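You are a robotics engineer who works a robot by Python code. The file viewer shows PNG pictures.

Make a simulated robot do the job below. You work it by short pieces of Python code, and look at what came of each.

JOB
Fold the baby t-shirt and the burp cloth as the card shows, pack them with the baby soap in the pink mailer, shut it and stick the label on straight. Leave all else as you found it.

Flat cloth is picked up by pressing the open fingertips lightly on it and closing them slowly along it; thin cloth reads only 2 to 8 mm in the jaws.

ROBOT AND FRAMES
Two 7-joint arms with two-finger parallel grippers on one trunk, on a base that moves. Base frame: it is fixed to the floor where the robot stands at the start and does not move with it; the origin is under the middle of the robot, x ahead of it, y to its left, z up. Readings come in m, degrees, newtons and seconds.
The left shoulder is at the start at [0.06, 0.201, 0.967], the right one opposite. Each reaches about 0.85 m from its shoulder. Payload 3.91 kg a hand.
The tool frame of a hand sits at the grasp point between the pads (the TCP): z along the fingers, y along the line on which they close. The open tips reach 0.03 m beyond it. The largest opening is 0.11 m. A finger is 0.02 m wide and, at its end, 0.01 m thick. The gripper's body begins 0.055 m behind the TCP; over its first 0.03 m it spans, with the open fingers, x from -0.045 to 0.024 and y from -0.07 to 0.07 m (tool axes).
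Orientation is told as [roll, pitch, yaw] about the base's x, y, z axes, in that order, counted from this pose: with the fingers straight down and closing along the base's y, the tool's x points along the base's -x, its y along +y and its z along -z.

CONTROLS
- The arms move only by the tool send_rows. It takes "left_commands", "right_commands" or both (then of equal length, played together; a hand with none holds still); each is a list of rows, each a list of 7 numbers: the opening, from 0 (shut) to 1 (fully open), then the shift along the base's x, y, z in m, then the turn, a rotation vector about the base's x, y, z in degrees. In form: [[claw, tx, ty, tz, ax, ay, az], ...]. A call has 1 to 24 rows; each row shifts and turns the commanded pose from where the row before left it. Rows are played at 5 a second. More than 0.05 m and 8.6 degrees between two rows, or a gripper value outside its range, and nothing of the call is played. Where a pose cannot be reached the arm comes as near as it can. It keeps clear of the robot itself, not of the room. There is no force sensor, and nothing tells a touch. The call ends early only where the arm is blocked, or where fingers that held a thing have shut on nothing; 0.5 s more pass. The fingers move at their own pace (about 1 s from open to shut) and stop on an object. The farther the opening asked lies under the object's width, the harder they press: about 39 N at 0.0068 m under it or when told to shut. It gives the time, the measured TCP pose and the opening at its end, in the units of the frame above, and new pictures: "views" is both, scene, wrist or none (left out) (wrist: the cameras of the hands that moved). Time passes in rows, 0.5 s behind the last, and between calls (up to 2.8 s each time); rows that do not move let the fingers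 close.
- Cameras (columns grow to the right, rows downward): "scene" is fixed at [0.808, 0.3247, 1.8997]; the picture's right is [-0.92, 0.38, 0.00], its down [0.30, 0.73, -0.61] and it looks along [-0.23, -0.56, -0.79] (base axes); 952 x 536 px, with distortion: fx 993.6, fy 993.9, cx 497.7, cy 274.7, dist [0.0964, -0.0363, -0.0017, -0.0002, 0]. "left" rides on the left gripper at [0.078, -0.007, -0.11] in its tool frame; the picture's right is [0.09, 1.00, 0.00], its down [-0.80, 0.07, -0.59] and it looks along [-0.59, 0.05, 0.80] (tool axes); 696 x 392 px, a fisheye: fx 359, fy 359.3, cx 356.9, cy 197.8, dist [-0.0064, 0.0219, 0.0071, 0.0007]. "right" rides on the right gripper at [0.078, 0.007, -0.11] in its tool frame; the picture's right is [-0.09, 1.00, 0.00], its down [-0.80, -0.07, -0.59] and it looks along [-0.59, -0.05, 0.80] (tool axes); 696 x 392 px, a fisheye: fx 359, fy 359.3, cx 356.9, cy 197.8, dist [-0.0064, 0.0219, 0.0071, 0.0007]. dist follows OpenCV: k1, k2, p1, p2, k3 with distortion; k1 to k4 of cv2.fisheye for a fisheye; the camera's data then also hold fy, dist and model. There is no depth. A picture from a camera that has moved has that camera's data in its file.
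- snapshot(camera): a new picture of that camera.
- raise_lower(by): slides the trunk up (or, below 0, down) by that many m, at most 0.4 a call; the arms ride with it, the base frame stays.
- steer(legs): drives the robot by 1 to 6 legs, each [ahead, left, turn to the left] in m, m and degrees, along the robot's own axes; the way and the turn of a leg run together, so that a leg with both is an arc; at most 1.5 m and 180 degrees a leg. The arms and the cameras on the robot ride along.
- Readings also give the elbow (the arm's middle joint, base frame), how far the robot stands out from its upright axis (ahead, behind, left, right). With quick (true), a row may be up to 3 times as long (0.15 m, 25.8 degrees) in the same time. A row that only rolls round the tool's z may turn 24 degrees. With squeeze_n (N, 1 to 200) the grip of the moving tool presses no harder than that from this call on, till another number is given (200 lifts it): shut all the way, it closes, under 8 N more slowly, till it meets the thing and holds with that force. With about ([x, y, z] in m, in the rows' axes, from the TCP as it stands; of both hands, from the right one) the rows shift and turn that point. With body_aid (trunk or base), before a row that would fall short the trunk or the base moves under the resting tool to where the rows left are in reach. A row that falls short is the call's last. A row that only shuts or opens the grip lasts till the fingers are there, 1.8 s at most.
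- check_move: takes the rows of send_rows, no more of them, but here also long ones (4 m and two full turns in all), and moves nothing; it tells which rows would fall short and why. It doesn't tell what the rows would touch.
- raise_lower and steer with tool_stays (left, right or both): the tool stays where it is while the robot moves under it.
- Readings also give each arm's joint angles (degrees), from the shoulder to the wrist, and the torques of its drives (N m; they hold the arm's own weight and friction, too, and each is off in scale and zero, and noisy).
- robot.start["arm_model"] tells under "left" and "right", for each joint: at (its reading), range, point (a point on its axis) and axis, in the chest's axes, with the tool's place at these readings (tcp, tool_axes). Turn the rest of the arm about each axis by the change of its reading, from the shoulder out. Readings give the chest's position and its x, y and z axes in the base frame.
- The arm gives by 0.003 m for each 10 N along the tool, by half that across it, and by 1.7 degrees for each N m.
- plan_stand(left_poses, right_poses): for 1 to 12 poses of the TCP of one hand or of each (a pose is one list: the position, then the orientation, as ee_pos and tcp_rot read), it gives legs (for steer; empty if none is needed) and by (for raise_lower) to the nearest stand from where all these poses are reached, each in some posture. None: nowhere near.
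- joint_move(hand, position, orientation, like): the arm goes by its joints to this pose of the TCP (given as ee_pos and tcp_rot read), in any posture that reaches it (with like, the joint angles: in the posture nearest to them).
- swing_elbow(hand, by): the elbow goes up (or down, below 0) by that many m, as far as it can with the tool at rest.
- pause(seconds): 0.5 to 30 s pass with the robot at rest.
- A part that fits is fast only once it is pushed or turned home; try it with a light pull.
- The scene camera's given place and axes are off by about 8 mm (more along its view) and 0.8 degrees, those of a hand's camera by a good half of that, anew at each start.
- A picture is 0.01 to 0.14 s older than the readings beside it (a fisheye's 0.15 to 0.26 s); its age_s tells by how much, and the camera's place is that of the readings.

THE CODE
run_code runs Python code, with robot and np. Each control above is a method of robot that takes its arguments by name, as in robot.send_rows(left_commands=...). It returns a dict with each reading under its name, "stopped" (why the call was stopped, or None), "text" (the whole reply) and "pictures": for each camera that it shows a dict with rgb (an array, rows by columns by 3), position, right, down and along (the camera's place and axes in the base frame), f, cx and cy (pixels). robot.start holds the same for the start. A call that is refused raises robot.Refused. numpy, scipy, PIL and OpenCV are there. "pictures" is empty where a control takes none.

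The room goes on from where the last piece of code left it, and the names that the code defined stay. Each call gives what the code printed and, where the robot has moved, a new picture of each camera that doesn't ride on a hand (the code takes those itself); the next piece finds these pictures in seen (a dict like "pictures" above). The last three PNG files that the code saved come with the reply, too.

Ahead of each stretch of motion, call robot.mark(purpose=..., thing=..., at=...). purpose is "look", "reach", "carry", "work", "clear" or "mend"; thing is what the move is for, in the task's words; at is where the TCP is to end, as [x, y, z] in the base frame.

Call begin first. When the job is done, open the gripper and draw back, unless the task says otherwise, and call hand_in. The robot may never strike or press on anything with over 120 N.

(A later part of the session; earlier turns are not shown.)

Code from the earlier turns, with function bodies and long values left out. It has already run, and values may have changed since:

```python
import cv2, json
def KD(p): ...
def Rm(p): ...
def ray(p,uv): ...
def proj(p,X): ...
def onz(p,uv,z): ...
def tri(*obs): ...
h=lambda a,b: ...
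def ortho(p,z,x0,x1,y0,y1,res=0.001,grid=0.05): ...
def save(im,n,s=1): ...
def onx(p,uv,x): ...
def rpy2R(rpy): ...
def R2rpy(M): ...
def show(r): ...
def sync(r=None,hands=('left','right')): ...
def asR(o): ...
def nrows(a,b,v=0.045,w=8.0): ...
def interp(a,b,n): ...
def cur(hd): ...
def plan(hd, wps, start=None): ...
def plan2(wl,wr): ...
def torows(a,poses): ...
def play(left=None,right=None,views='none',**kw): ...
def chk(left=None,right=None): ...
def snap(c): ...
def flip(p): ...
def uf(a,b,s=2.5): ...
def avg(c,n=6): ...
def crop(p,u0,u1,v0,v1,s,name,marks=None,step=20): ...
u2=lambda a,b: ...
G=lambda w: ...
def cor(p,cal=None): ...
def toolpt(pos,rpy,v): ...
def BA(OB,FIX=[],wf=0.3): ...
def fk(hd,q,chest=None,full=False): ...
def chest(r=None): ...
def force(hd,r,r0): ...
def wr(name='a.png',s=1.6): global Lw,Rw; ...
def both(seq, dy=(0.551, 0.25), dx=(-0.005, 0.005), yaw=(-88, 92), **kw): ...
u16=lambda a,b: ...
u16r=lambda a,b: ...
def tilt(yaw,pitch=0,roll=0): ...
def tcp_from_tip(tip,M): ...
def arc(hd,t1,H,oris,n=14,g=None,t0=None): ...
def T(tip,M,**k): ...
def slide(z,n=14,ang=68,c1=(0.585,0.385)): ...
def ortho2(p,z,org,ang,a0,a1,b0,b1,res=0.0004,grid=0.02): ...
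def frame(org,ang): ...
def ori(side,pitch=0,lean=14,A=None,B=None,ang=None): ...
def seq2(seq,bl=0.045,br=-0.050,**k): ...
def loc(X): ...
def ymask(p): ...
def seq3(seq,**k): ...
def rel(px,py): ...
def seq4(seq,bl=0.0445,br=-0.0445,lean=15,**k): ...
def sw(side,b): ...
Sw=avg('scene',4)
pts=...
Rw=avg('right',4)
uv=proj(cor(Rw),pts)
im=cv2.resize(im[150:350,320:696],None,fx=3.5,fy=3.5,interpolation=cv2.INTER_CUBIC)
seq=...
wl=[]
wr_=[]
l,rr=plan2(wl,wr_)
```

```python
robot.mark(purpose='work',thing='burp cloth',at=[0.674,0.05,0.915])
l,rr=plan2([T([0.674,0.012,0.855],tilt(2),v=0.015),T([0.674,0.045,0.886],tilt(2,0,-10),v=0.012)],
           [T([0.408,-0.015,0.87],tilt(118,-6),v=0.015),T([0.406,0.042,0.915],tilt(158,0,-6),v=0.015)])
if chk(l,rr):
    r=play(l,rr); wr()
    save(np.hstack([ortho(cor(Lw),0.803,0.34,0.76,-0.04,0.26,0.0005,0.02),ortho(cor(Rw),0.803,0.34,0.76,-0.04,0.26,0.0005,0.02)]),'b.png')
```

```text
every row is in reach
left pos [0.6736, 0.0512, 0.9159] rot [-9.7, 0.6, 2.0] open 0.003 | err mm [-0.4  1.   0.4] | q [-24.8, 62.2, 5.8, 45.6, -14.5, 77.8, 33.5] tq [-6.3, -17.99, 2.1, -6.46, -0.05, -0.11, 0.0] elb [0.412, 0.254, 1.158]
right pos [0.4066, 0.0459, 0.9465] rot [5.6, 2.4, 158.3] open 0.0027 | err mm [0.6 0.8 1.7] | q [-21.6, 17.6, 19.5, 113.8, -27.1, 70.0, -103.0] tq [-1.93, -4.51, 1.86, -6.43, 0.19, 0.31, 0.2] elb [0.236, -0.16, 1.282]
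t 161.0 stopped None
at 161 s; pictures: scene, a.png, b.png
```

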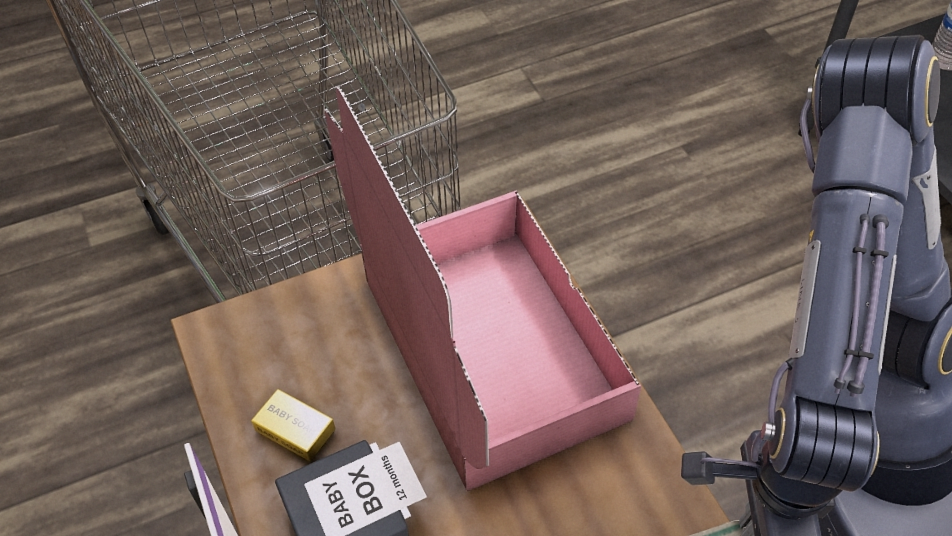

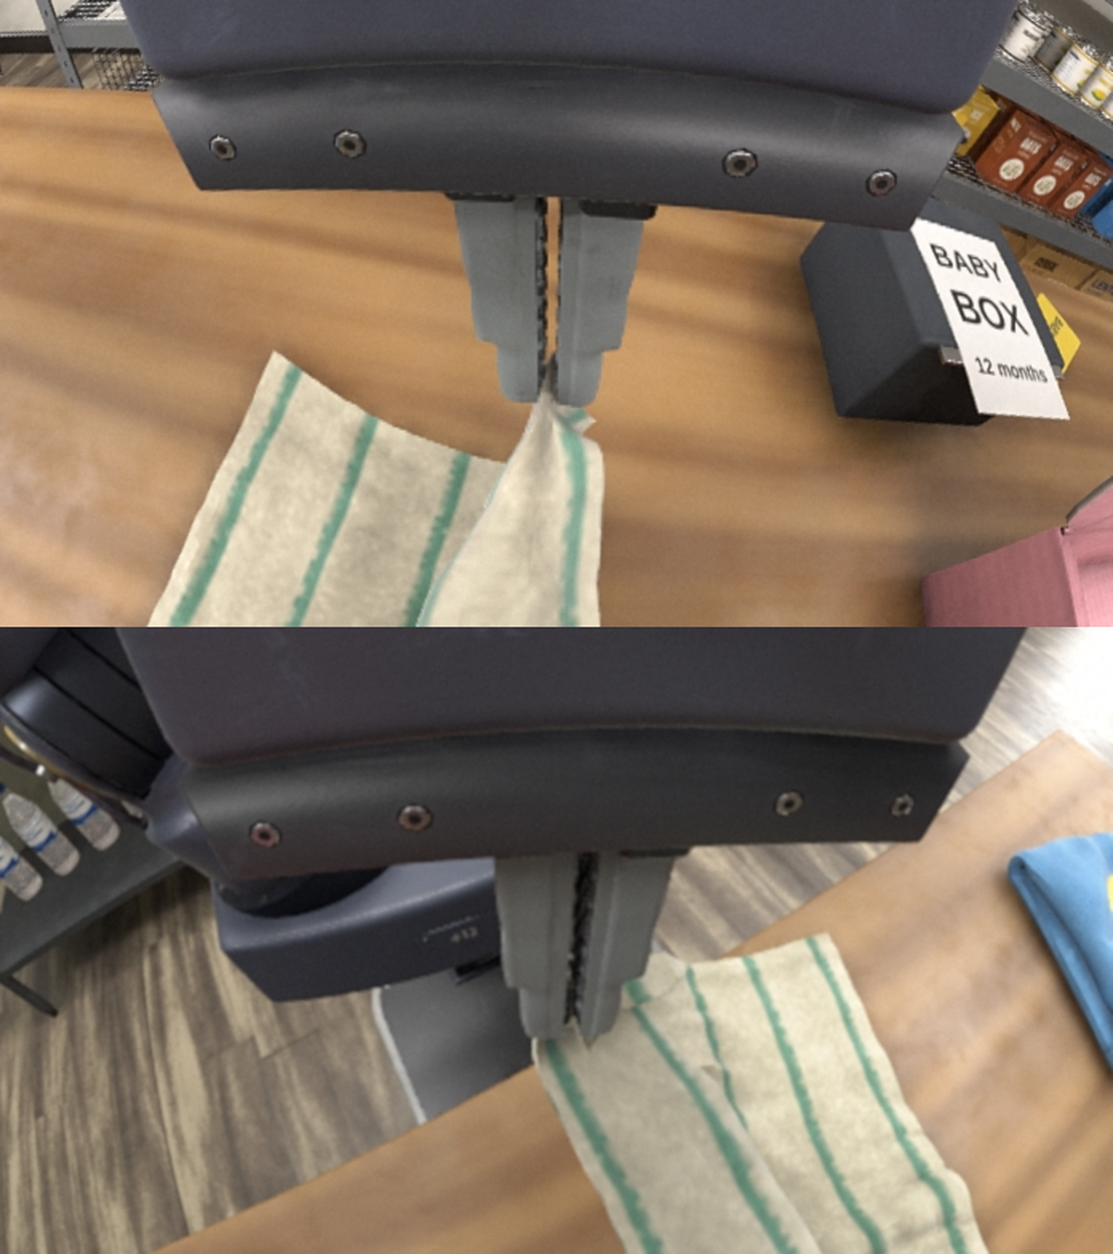

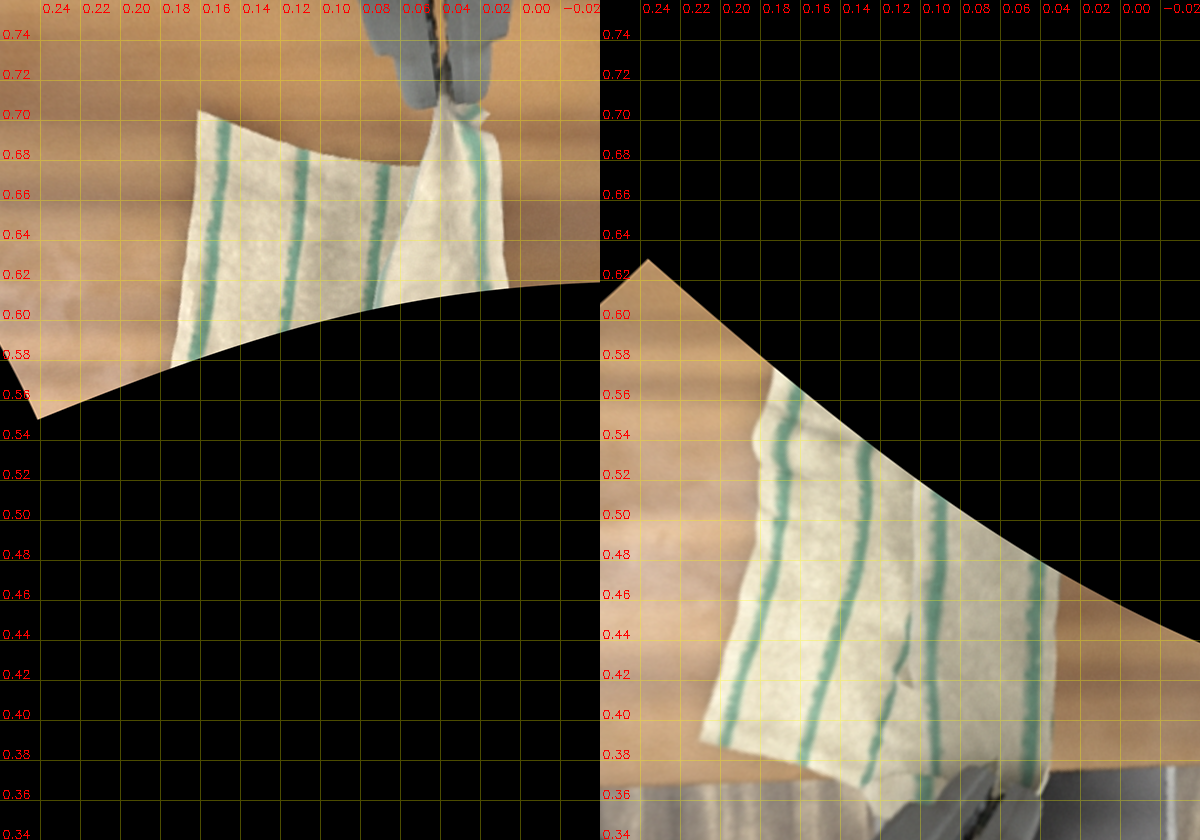

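```python
robot.mark(purpose='work',thing='burp cloth',at=[0.687,0.145,0.842])
l,rr=plan2([T([0.678,0.085,0.872],tilt(-2,0,-22),v=0.014),T([0.684,0.113,0.842],tilt(-6,0,-33),v=0.014),T([0.687,0.127,0.819],tilt(-8,0,-40),v=0.012)],
           [T([0.412,0.11,0.905],tilt(180,0,-12),v=0.018),T([0.419,0.172,0.862],tilt(198,0,-18),v=0.018),T([0.424,0.202,0.820],tilt(210,0,-22),v=0.014)])
if chk(l,rr):
    r=play(l,rr); wr()
    save(np.hstack([ortho(cor(Lw),0.806,0.34,0.76,-0.04,0.26,0.0005,0.02),ortho(cor(Rw),0.806,0.34,0.76,-0.04,0.26,0.0005,0.02)]),'b.png')
```

```text
every row is in reach
left pos [0.6865, 0.1465, 0.842] rot [-39.6, -4.8, -6.2] open 0.0032 | err mm [-0.5  0.2  0. ] | q [6.4, 58.9, 23.0, 65.5, 0.1, 55.9, -2.4] tq [-6.48, -17.6, 4.69, -4.86, 0.5, -0.19, 0.0] elb [0.428, 0.409, 1.12]
right pos [0.4231, 0.2133, 0.8489] rot [19.2, -10.8, -151.9] open 0.0027 | err mm [-0.9  0.1  1.1] | q [-37.2, 59.0, 24.7, 86.7, -41.9, 82.8, -129.0] tq [-3.24, -9.57, 3.48, -5.11, 0.18, 0.46, 0.2] elb [0.372, 0.02, 1.191]
t 164.9 stopped None
at 165 s; pictures: scene, a.png, b.png
```

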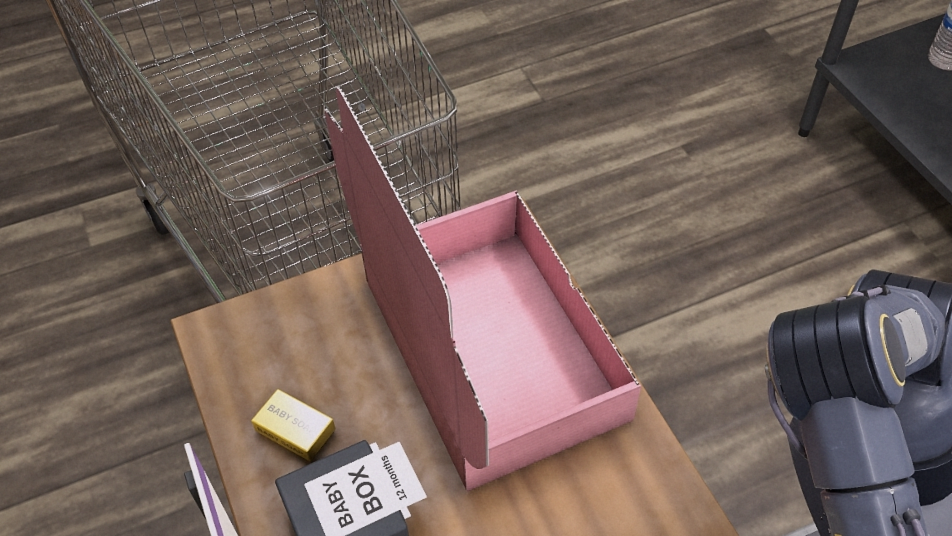

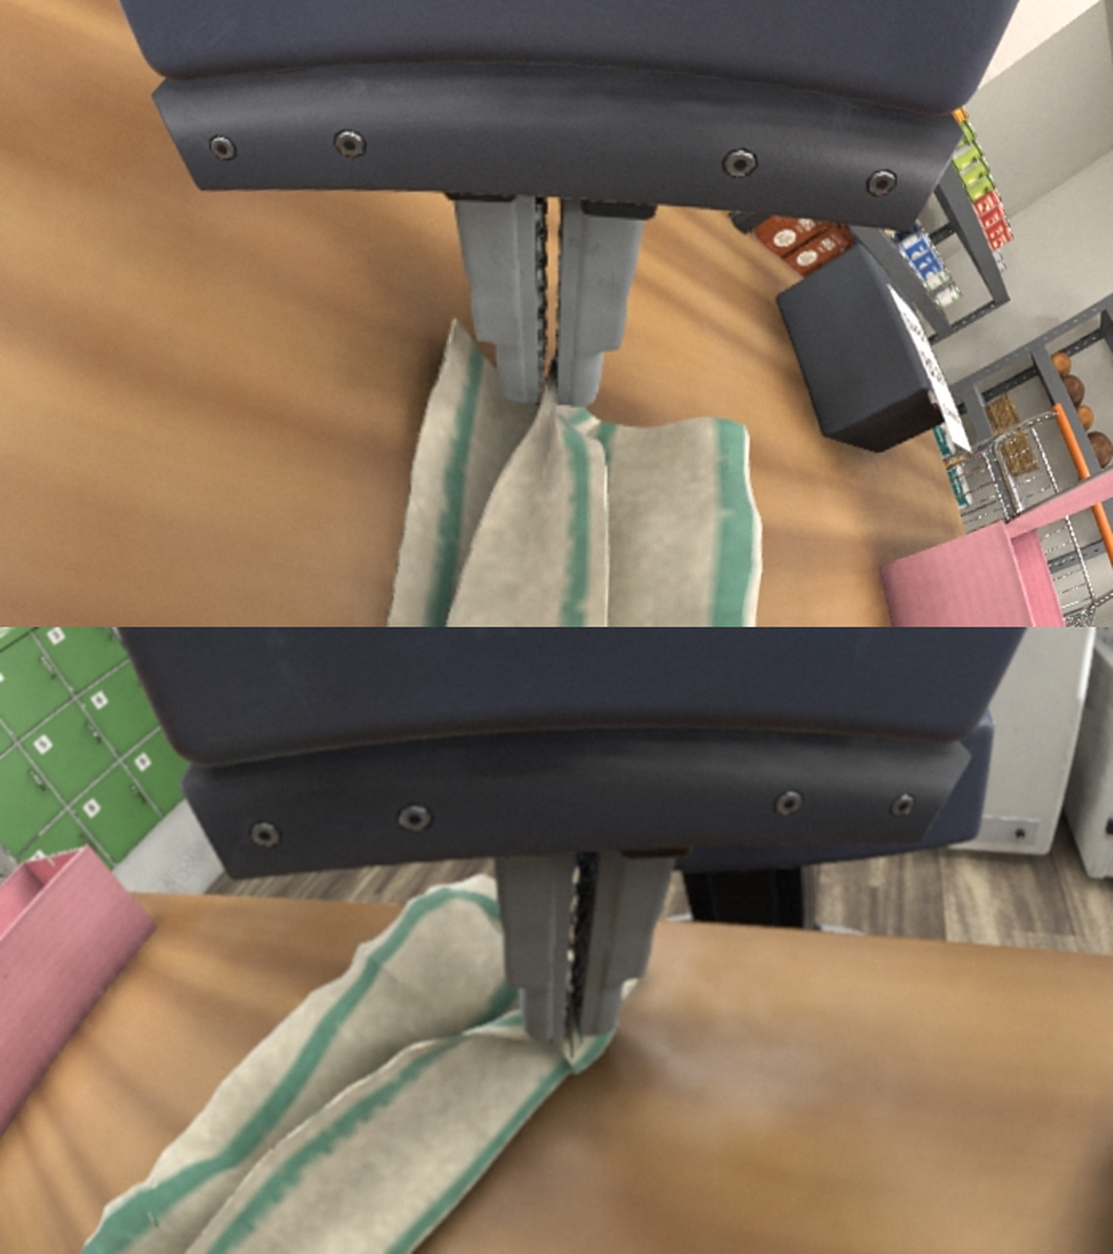

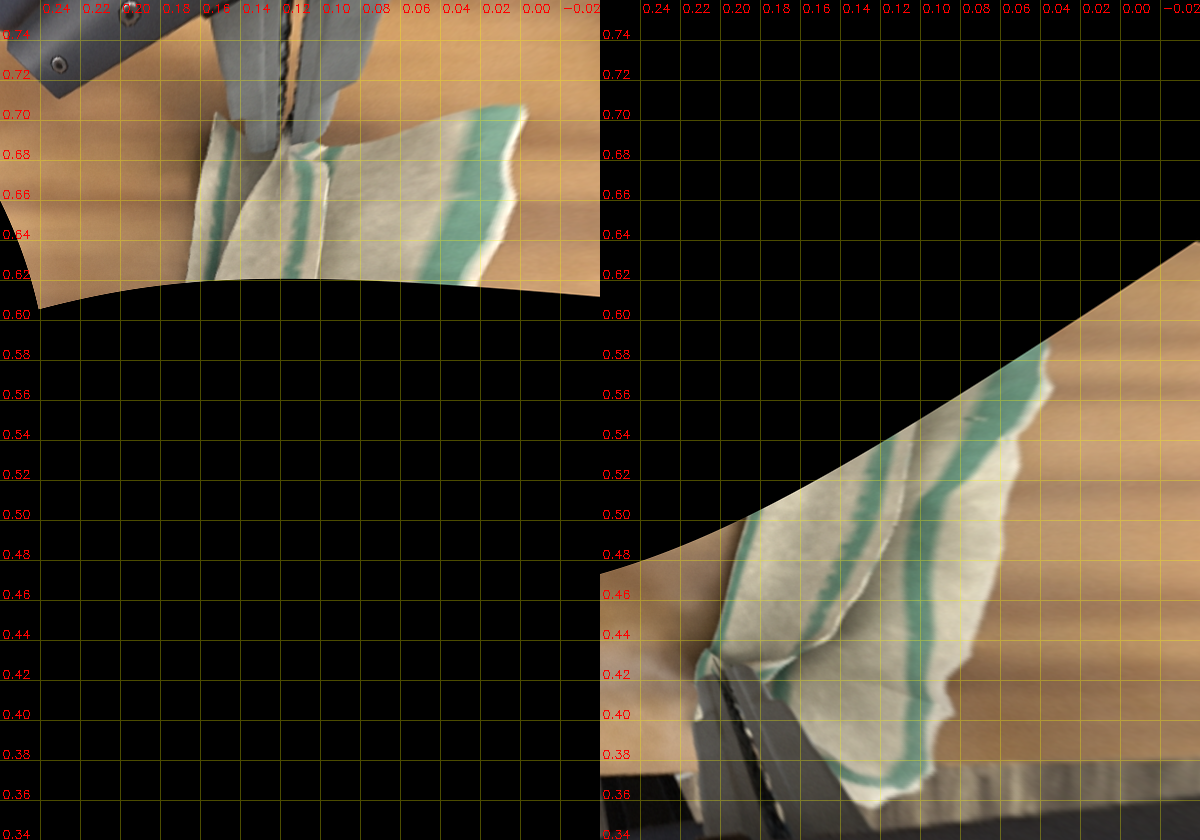

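```python
robot.mark(purpose='work',thing='burp cloth',at=[0.685,0.20,0.90])
l,rr=plan2([T([0.686,0.125,0.828],tilt(-8,0,-42),n=3),T([0.685,0.128,0.832],tilt(-8,0,-38),g=G(0.035),n=3),T([0.68,0.15,0.828],tilt(-8,0,-24),n=3),T([0.68,0.185,0.824],tilt(-8,0,-10),n=4),T([0.68,0.20,0.826],tilt(-8,0,-4),n=2),T([0.66,0.19,0.90],tilt(-8,0,0))],
           [T([0.421,0.175,0.84],tilt(222,0,-22)),dict(),dict(),dict(),dict(),dict()])
if chk(l,rr):
    r=play(l,rr); wr()
```

```text
every row is in reach
left pos [0.6593, 0.1905, 0.9302] rot [-0.2, 0.3, -7.8] open 0.0348 | err mm [-0.7  0.5  0.2] | q [-17.1, 48.7, 3.9, 61.4, -22.1, 78.1, 18.2] tq [-5.25, -15.81, 2.68, -6.02, 0.0, 0.18, -0.08] elb [0.384, 0.324, 1.202]
right pos [0.4201, 0.186, 0.8688] rot [16.7, -14.6, -140.0] open 0.0027 | err mm [-0.9 -0.2  1. ] | q [-33.4, 54.3, 28.0, 91.6, -42.9, 84.3, -140.9] tq [-3.38, -8.66, 3.04, -5.96, -0.01, 0.61, 0.14] elb [0.37, -0.01, 1.204]
t 168.9 stopped None
at 169 s; pictures: scene, a.png
```

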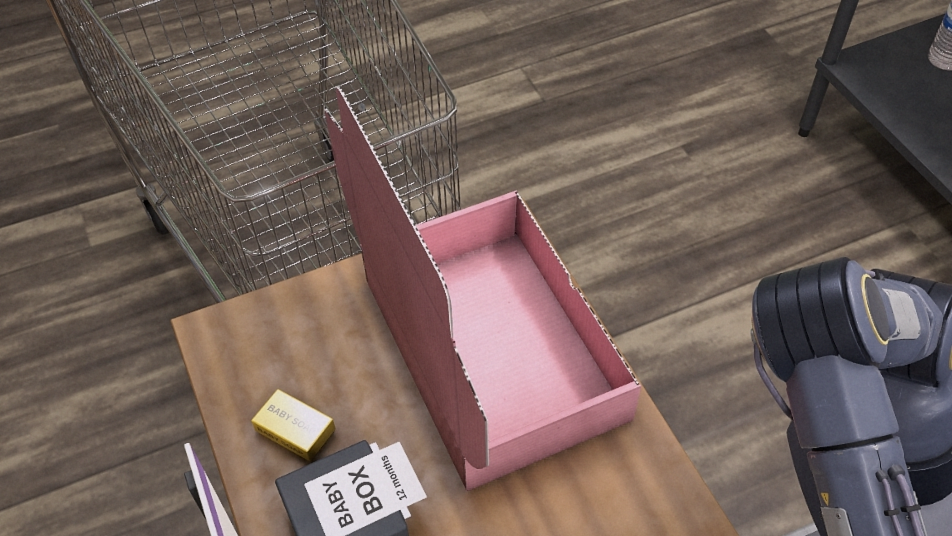

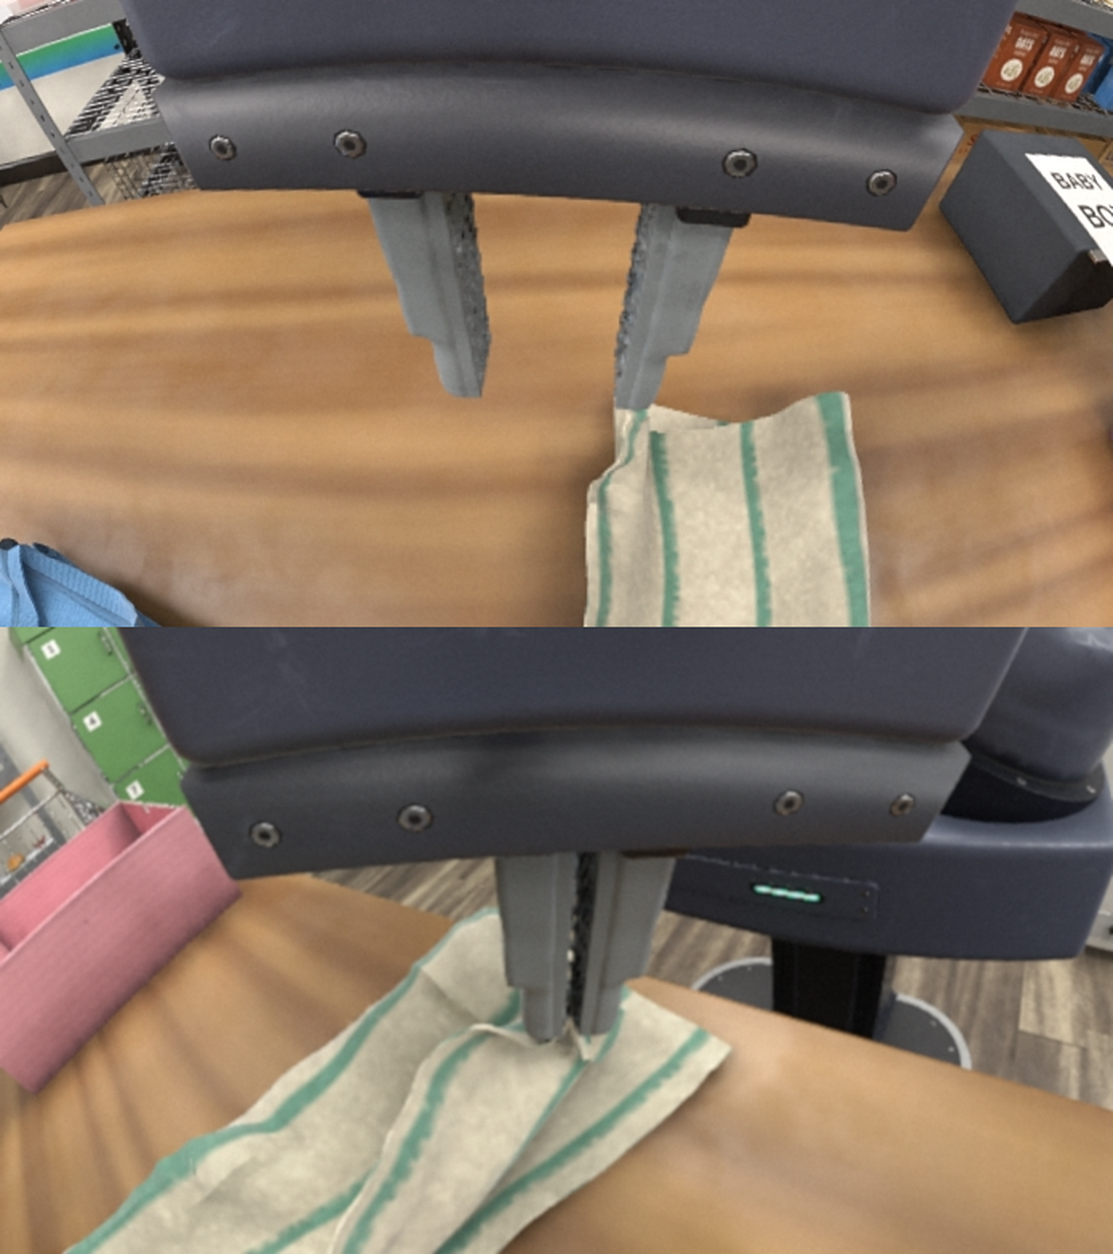

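```python
robot.mark(purpose='clear',thing='burp cloth',at=[0.44,0.17,0.95])
l,rr=plan2([dict(),dict(),dict(),dict(),T([0.62,0.24,0.92],tilt(-55),g=G(0.045))],
           [T([0.42,0.178,0.838],tilt(218,0,-20),g=G(0.035),n=3),T([0.415,0.20,0.828],tilt(205,0,-12),n=3),T([0.41,0.24,0.826],tilt(192,0,-4),n=4),T([0.41,0.245,0.87],tilt(178),n=2),T([0.46,0.08,0.93],tilt(110),g=G(0.045),w=12)])
rr=rr; 
l,rr=plan2([dict(),dict(),dict(),dict(),T([0.64,0.22,0.92],tilt(-55),g=G(0.045))],
           [T([0.42,0.178,0.838],tilt(218,0,-20),g=G(0.035),n=3),T([0.415,0.20,0.828],tilt(205,0,-12),n=3),T([0.41,0.24,0.826],tilt(192,0,-4),n=4),T([0.41,0.245,0.87],tilt(178),n=2),T([0.45,0.11,0.93],tilt(110),g=G(0.045))])
if chk(l,rr):
    r=play(l,rr); wr()
    save(np.hstack([ortho(cor(Lw),0.806,0.34,0.76,-0.02,0.26,0.0005,0.02),ortho(cor(Rw),0.806,0.34,0.76,-0.02,0.26,0.0005,0.02)]),'b.png')
```

```text
every row is in reach
left pos [0.6401, 0.2198, 0.95] rot [-0.2, 0.1, -55.0] open 0.0448 | err mm [ 0.1 -0.2 -0. ] | q [-10.5, 43.0, 12.8, 67.2, -27.9, 79.4, -27.1] tq [-5.62, -14.72, 3.0, -5.81, -0.09, 0.18, -0.01] elb [0.367, 0.363, 1.214]
right pos [0.4487, 0.1095, 0.9613] rot [0.0, 0.1, 110.0] open 0.0437 | err mm [-1.3 -0.5  1.3] | q [-31.1, 25.5, 10.8, 101.1, -21.2, 68.8, -58.3] tq [-2.92, -5.42, 2.02, -8.04, -0.01, 0.15, 0.13] elb [0.266, -0.119, 1.28]
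t 173.6 stopped None
at 174 s; pictures: scene, a.png, b.png
```

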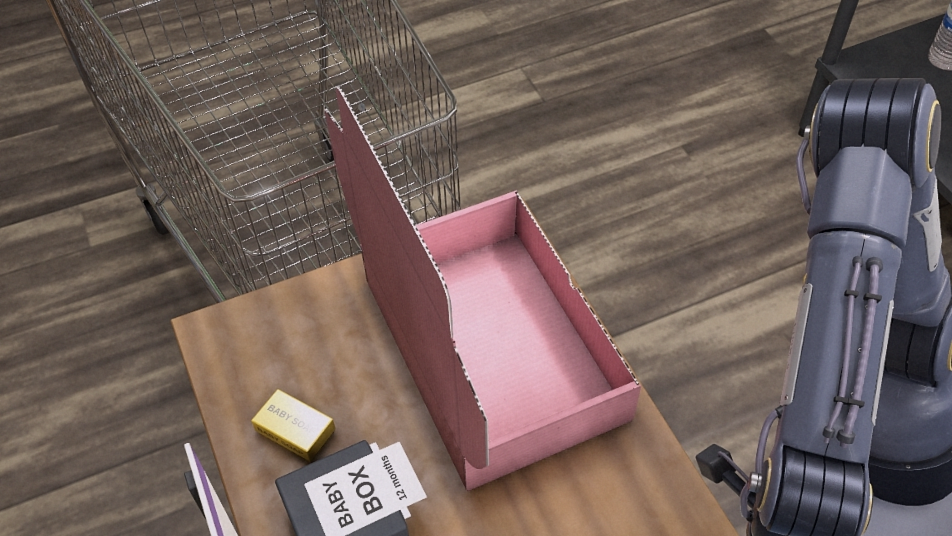

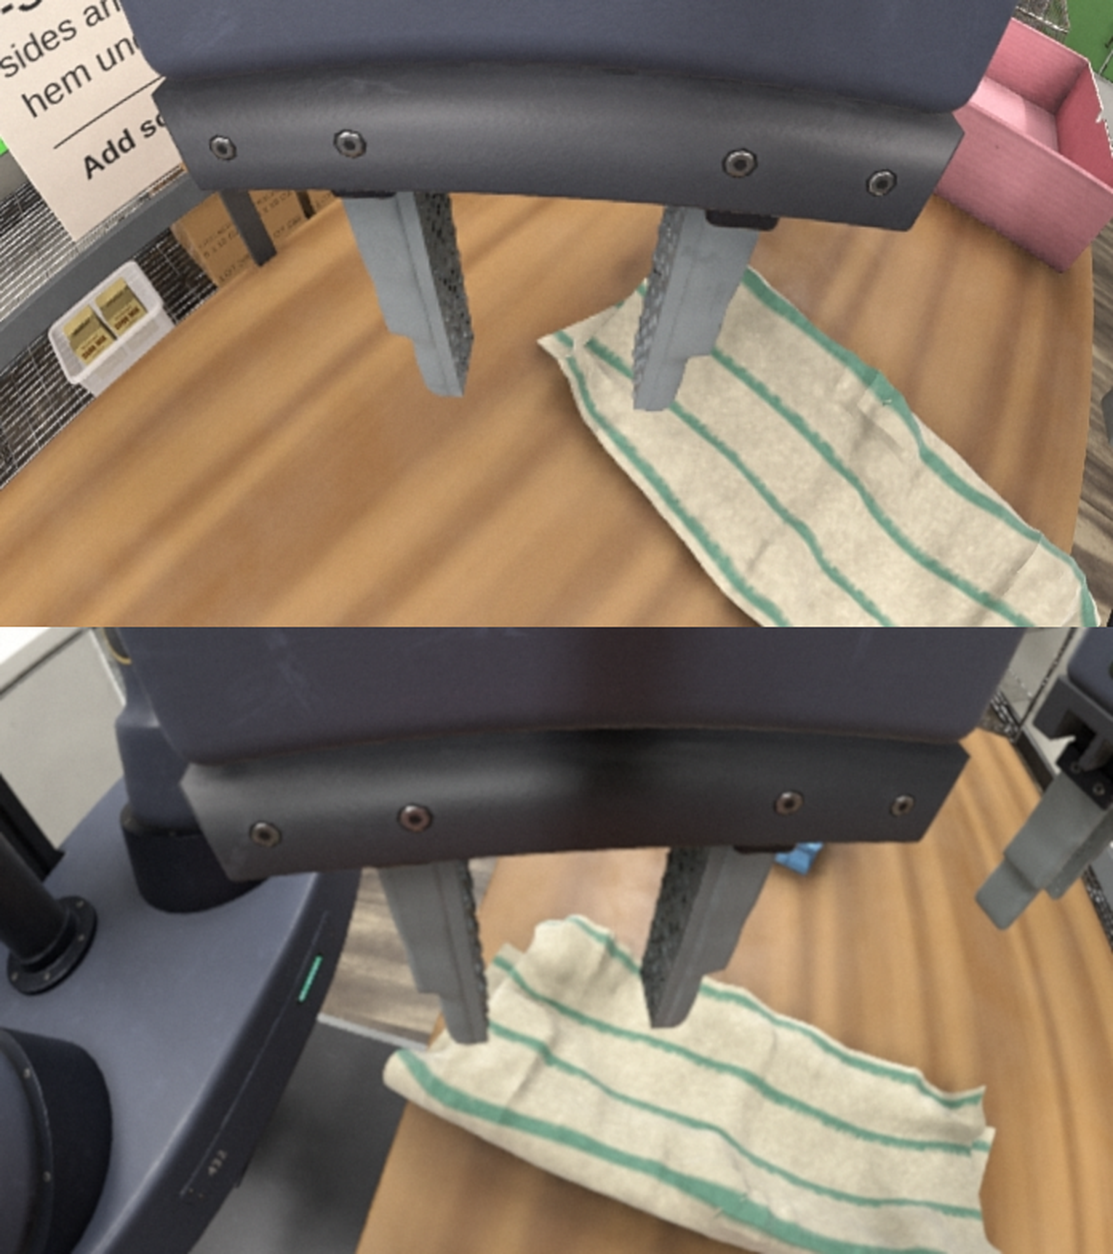

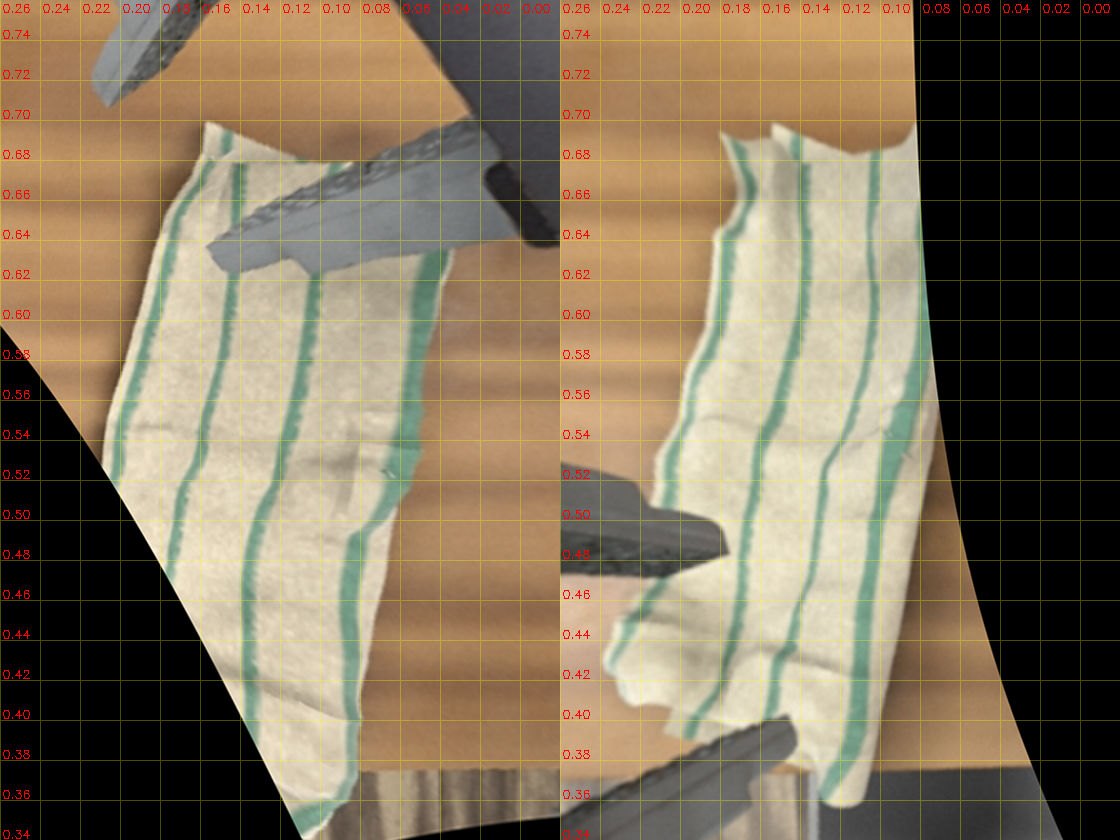

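```python
ORG=np.array([0.66,0.105]);ANG=-10;A_,B_,W=frame(ORG,ANG)
robot.mark(purpose='reach',thing='burp cloth',at=list(tcp_from_tip(W(0,0.04,0.86),ori(1,0,20))))
l,rr=plan2([T(W(0,0.06,0.89),ori(1,0,18)),T(W(0,0.04,0.86),ori(1,0,20))],[T(W(-0.04,-0.045,0.89),ori(-1,0,10)),T(W(0,-0.038,0.86),ori(-1,0,12))])
if chk(l,rr):
    r=play(l,rr); wr()
    save(np.hstack([ortho2(cor(Lw),0.805,ORG,ANG,-0.2,0.07,-0.11,0.11,0.0004),ortho2(cor(Rw),0.805,ORG,ANG,-0.2,0.07,-0.11,0.11,0.0004)]),'b.png')
```

```text
every row is in reach
left pos [0.6684, 0.154, 0.8881] rot [-0.2, -19.8, -100.0] open 0.0448 | err mm [-0.3 -0.5 -0.1] | q [-0.3, 55.3, 27.7, 61.8, -23.3, 71.4, -73.4] tq [-6.66, -17.42, 4.48, -4.71, 0.26, -0.05, 0.01] elb [0.419, 0.3829, 1.148]
right pos [0.6509, 0.0617, 0.8901] rot [0.2, -11.8, 80.0] open 0.0437 | err mm [-1.4  0.3  0.8] | q [-13.3, 46.8, 4.3, 71.9, -13.2, 62.4, -57.8] tq [-4.7, -10.51, 2.36, -7.59, 0.13, -0.15, 0.15] elb [0.381, -0.111, 1.204]
t 175.9 stopped None
at 176 s; pictures: scene, a.png, b.png
```

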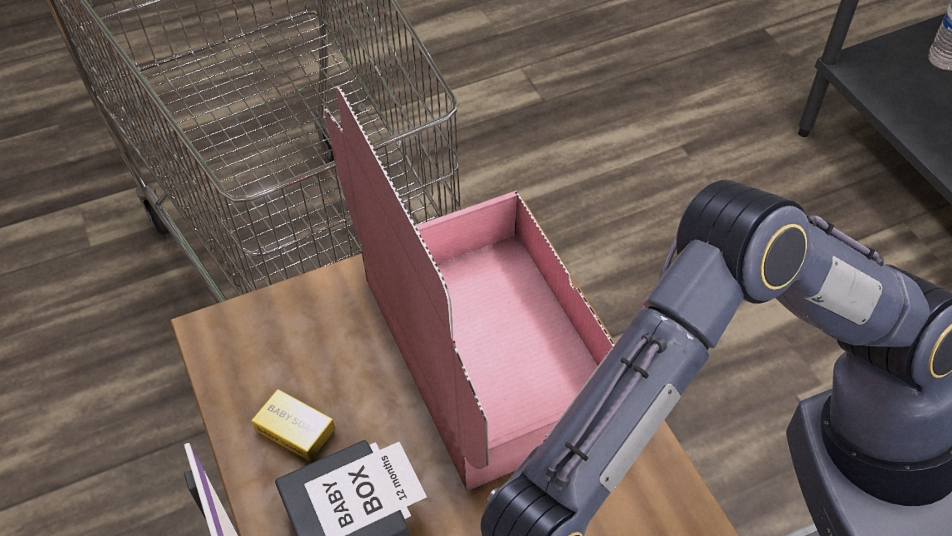

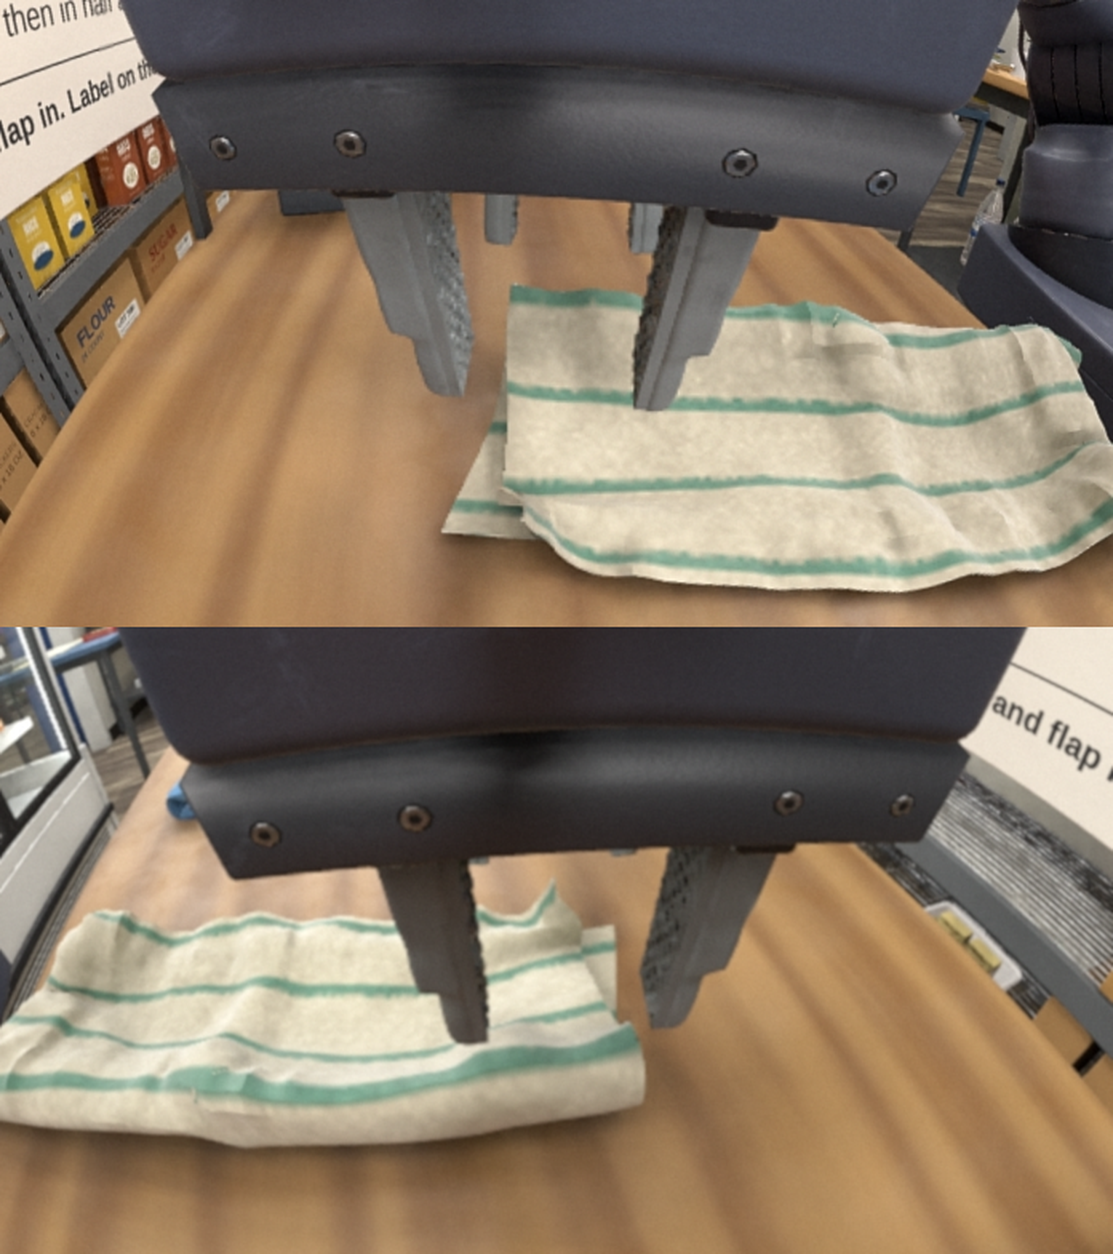

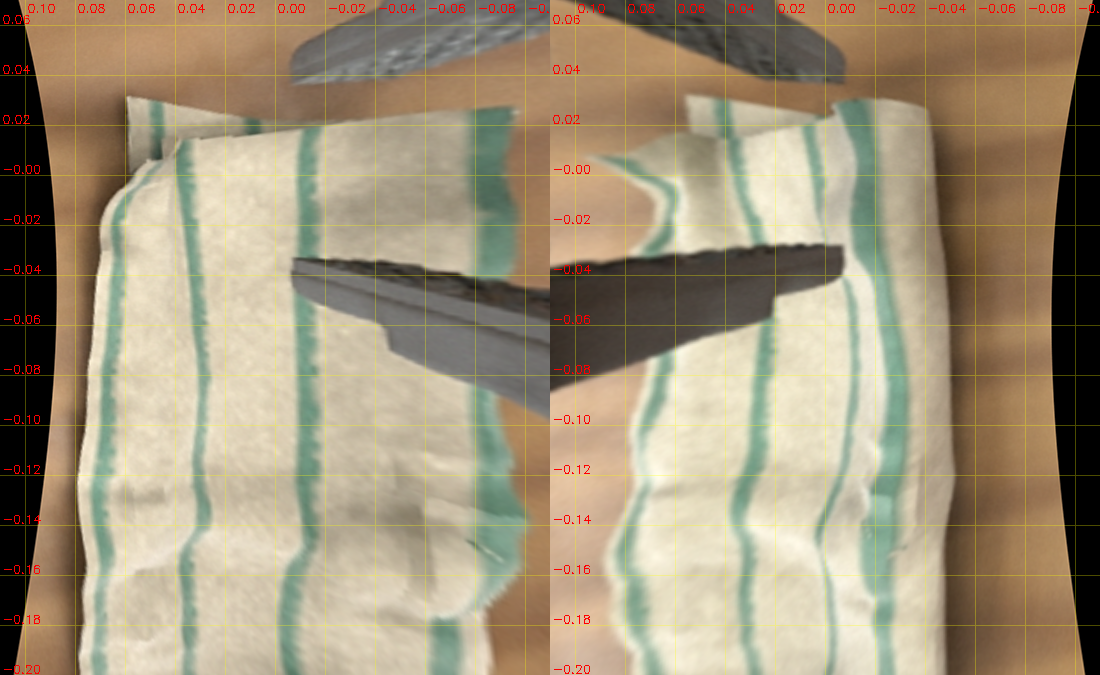

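```python
M0=ori(-1,0,0)
robot.mark(purpose='work',thing='burp cloth',at=list(tcp_from_tip(W(-0.045,-0.062,0.804),M0)))
l,rr=plan2([T(W(0,0.06,0.865),ori(1,0,20),n=4),dict(),dict(),dict()],
           [T(W(-0.045,-0.012,0.845),ori(-1,0,4),g=G(0.10),n=4),T(W(-0.045,-0.012,0.822),M0,n=2),T(W(-0.045,-0.04,0.811),M0,n=3),T(W(-0.045,-0.06,0.804),M0,n=3)])
if chk(l,rr):
    r=play(l,rr); wr()
```

```text
every row is in reach
left pos [0.6723, 0.1737, 0.8931] rot [-0.2, -19.8, -100.0] open 0.0448 | err mm [ 0.1 -0.5 -0.1] | q [1.5, 54.5, 27.7, 61.2, -23.0, 72.8, -75.4] tq [-6.2, -17.31, 4.49, -4.7, 0.26, 0.01, -0.04] elb [0.416, 0.392, 1.149]
right pos [0.6041, 0.0535, 0.8353] rot [0.0, 0.0, 80.0] open 0.0999 | err mm [-1.2 -0.2  1.3] | q [-19.7, 47.7, -1.7, 83.2, -21.2, 57.4, -48.7] tq [-4.71, -9.07, 1.76, -6.55, 0.06, -0.02, 0.21] elb [0.377, -0.083, 1.21]
t 179.5 stopped None
at 179 s; pictures: scene, a.png
```

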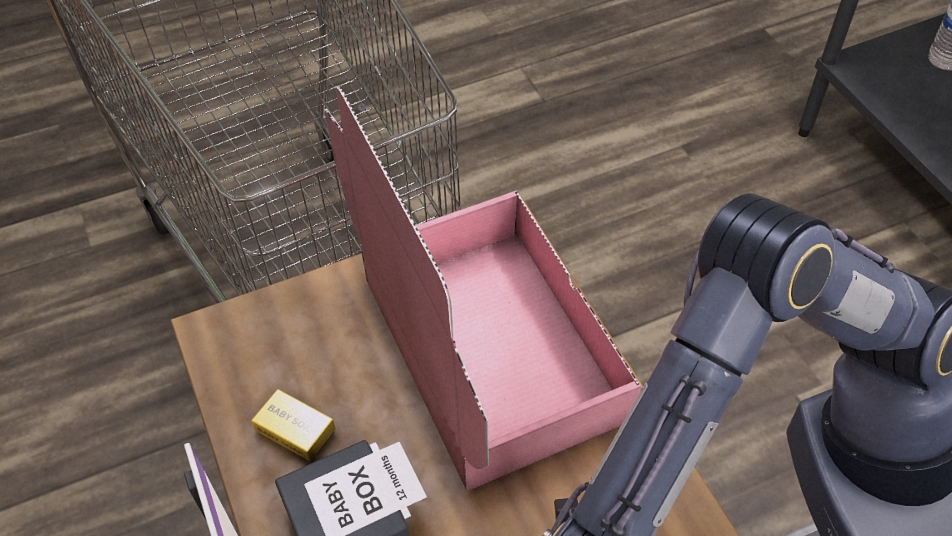

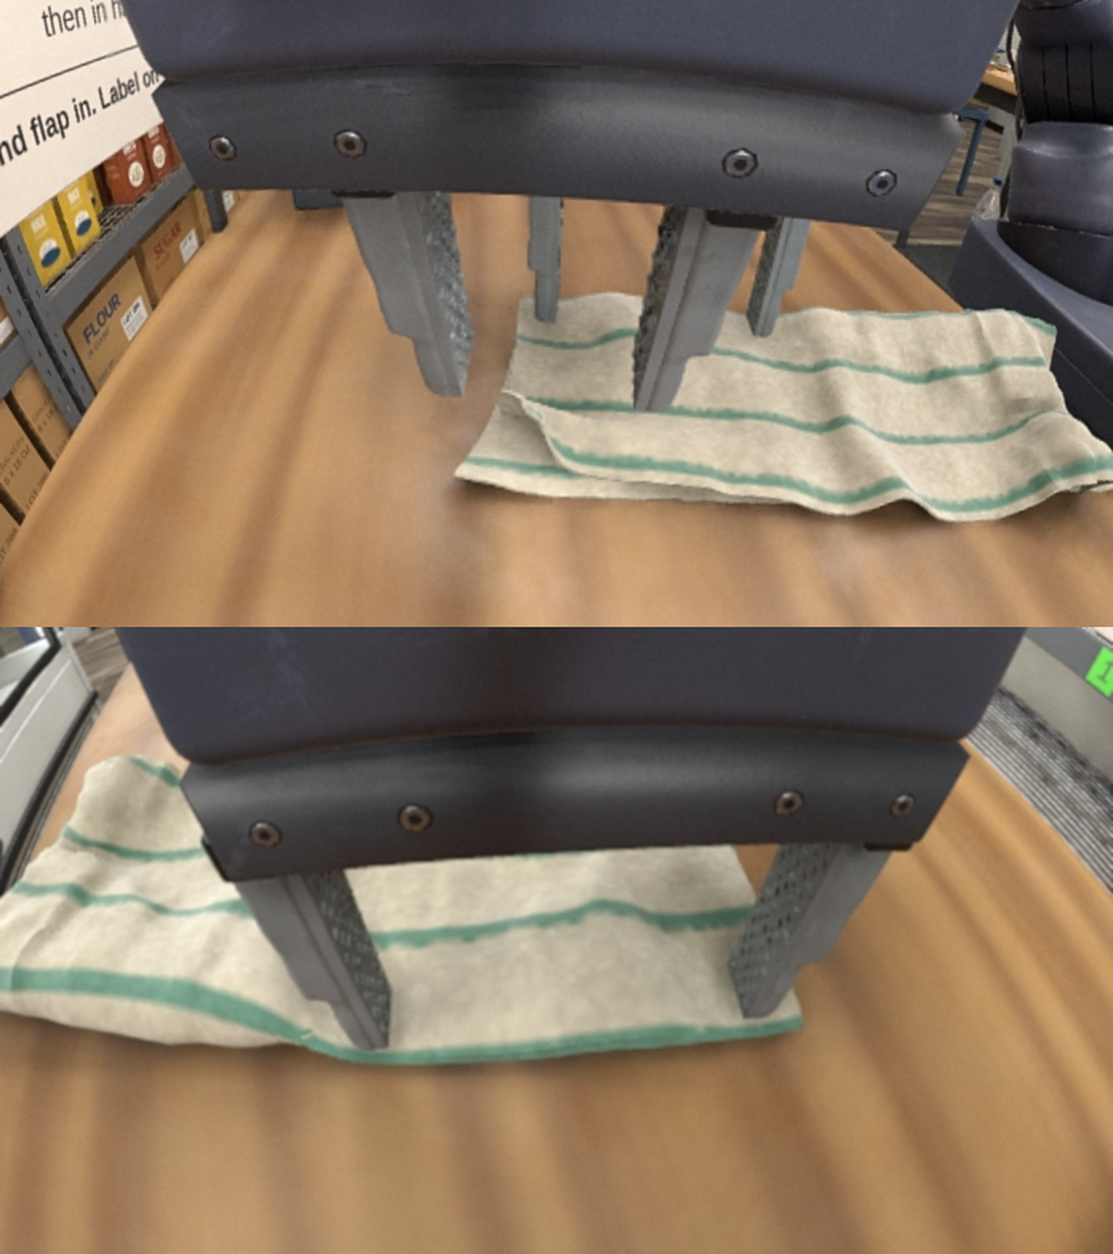

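```python
robot.mark(purpose='work',thing='burp cloth',at=list(tcp_from_tip(W(-0.205,-0.058,0.8045),M0)))
rr=plan('right',[T(W(-0.05,-0.058,0.835),M0,n=2),T(W(-0.13,-0.03,0.855),M0),T(W(-0.2,-0.012,0.845),M0),T(W(-0.205,-0.012,0.822),M0,n=2),T(W(-0.205,-0.038,0.811),M0,n=3),T(W(-0.205,-0.057,0.8045),M0,n=3)])
if chk(right=rr):
    r=play(right=rr); wr()
```

```text
every row is in reach
left pos [0.6722, 0.1738, 0.8931] rot [-0.2, -19.8, -100.0] open 0.0448 | err mm [-0.  -0.4 -0.1] | q [1.5, 54.6, 27.7, 61.1, -23.0, 72.8, -75.4] tq [-6.19, -17.22, 4.52, -4.73, 0.26, 0.0, -0.04] elb [0.416, 0.392, 1.149]
right pos [0.4468, 0.0843, 0.8353] rot [0.0, 0.0, 80.0] open 0.0999 | err mm [-1.4 -0.2  0.8] | q [-33.5, 34.7, -2.9, 113.9, -22.5, 44.1, -31.0] tq [-2.59, -6.1, 1.19, -5.26, 0.01, 0.03, 0.13] elb [0.302, -0.08, 1.265]
t 182.8 stopped None
at 183 s; pictures: scene, a.png
```

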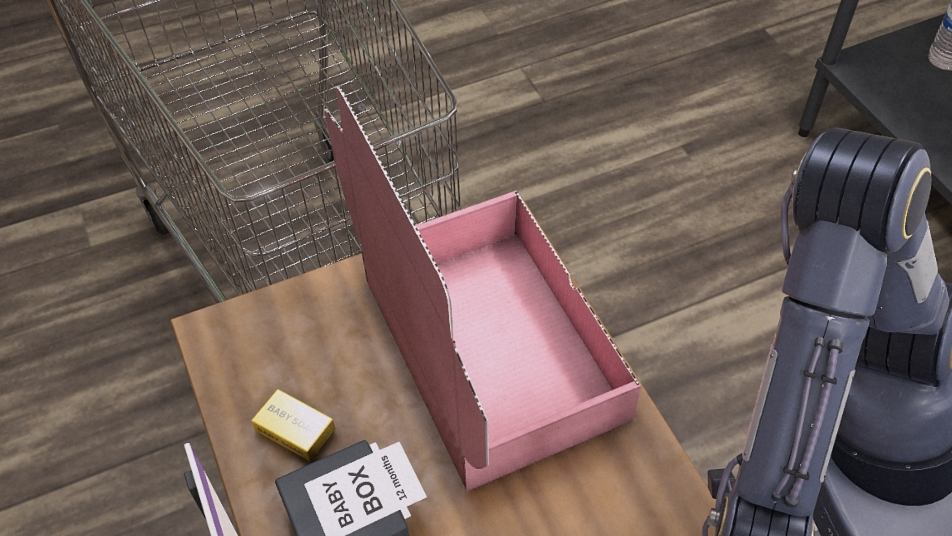

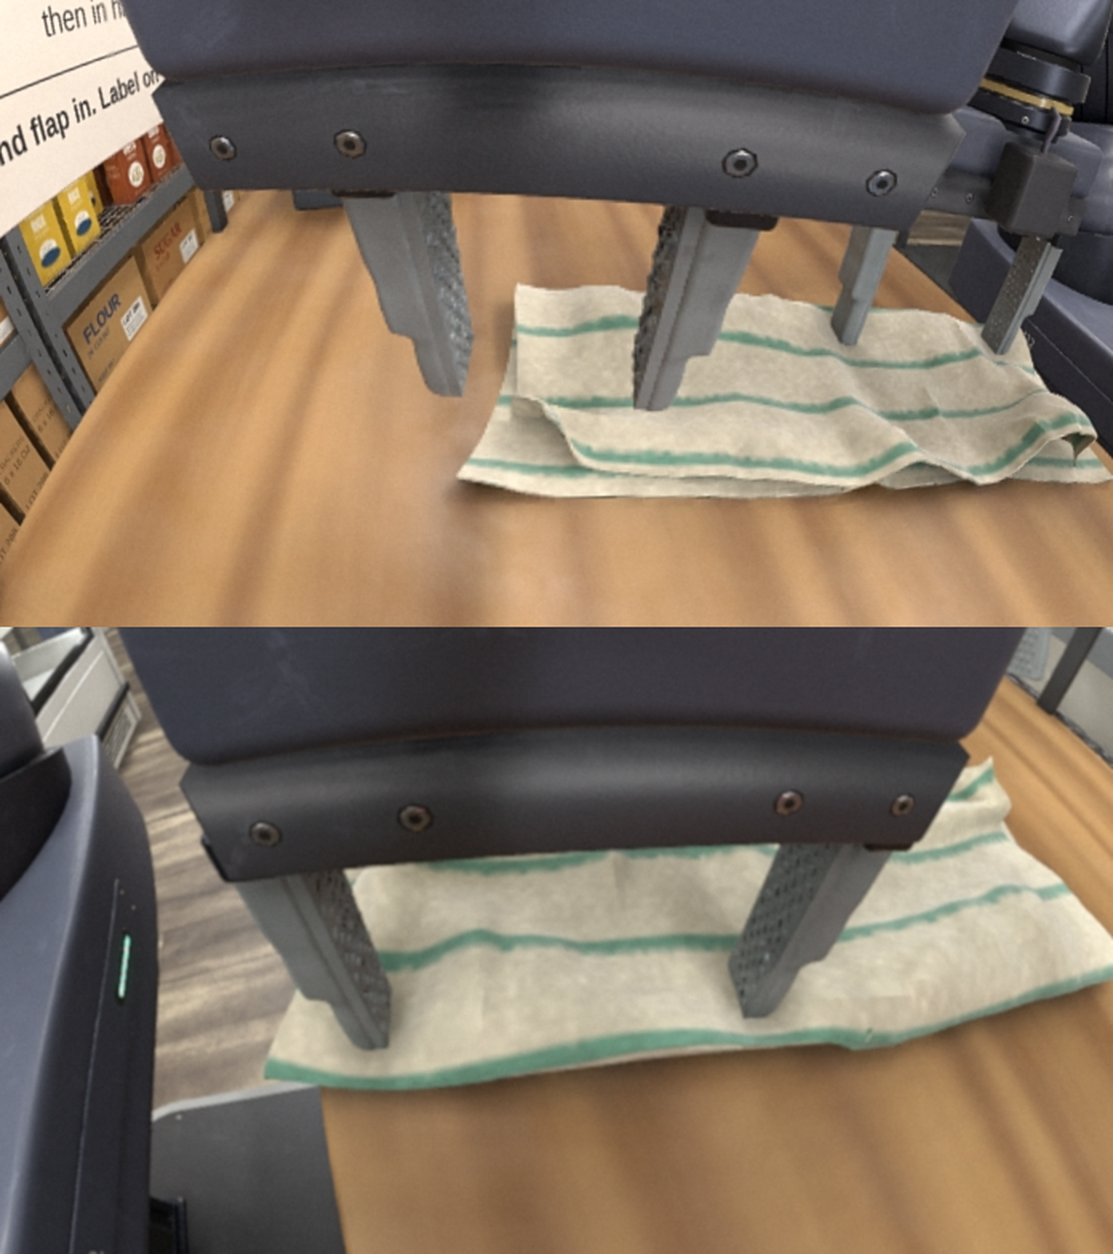

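```python
robot.mark(purpose='reach',thing='burp cloth',at=list(tcp_from_tip(W(-0.005,-0.048,0.85),ori(-1,0,10))))
l,rr=plan2([dict(),dict(),T(W(-0.005,0.035,0.85),ori(1,0,21))],[T(W(-0.2,-0.057,0.835),M0,n=2),T(W(-0.11,-0.052,0.865),ori(-1,0,6),g=G(0.05)),T(W(-0.005,-0.048,0.85),ori(-1,0,10),g=G(0.042))])
if chk(l,rr):
    r=play(l,rr); wr()
    save(np.hstack([ortho2(cor(Lw),0.804,ORG,ANG,-0.33,0.07,-0.11,0.11,0.0004),ortho2(cor(Rw),0.804,ORG,ANG,-0.33,0.07,-0.11,0.11,0.0004)]),'b.png')
```

```text
every row is in reach
left pos [0.662, 0.1502, 0.8781] rot [0.1, -20.9, -99.9] open 0.0448 | err mm [-1.  -0.7  0.1] | q [0.6, 55.2, 27.8, 64.7, -22.7, 68.4, -73.2] tq [-5.87, -16.53, 4.79, -4.73, 0.3, 0.06, -0.09] elb [0.418, 0.387, 1.148]
right pos [0.6447, 0.0541, 0.8799] rot [0.1, -9.6, 80.2] open 0.0416 | err mm [-1.1  0.6  0.4] | q [-14.3, 46.7, 2.2, 74.0, -14.0, 61.4, -57.7] tq [-5.16, -10.11, 1.88, -7.3, 0.12, -0.13, 0.22] elb [0.3789, -0.107, 1.206]
t 184.9 stopped None
at 185 s; pictures: scene, a.png, b.png
```

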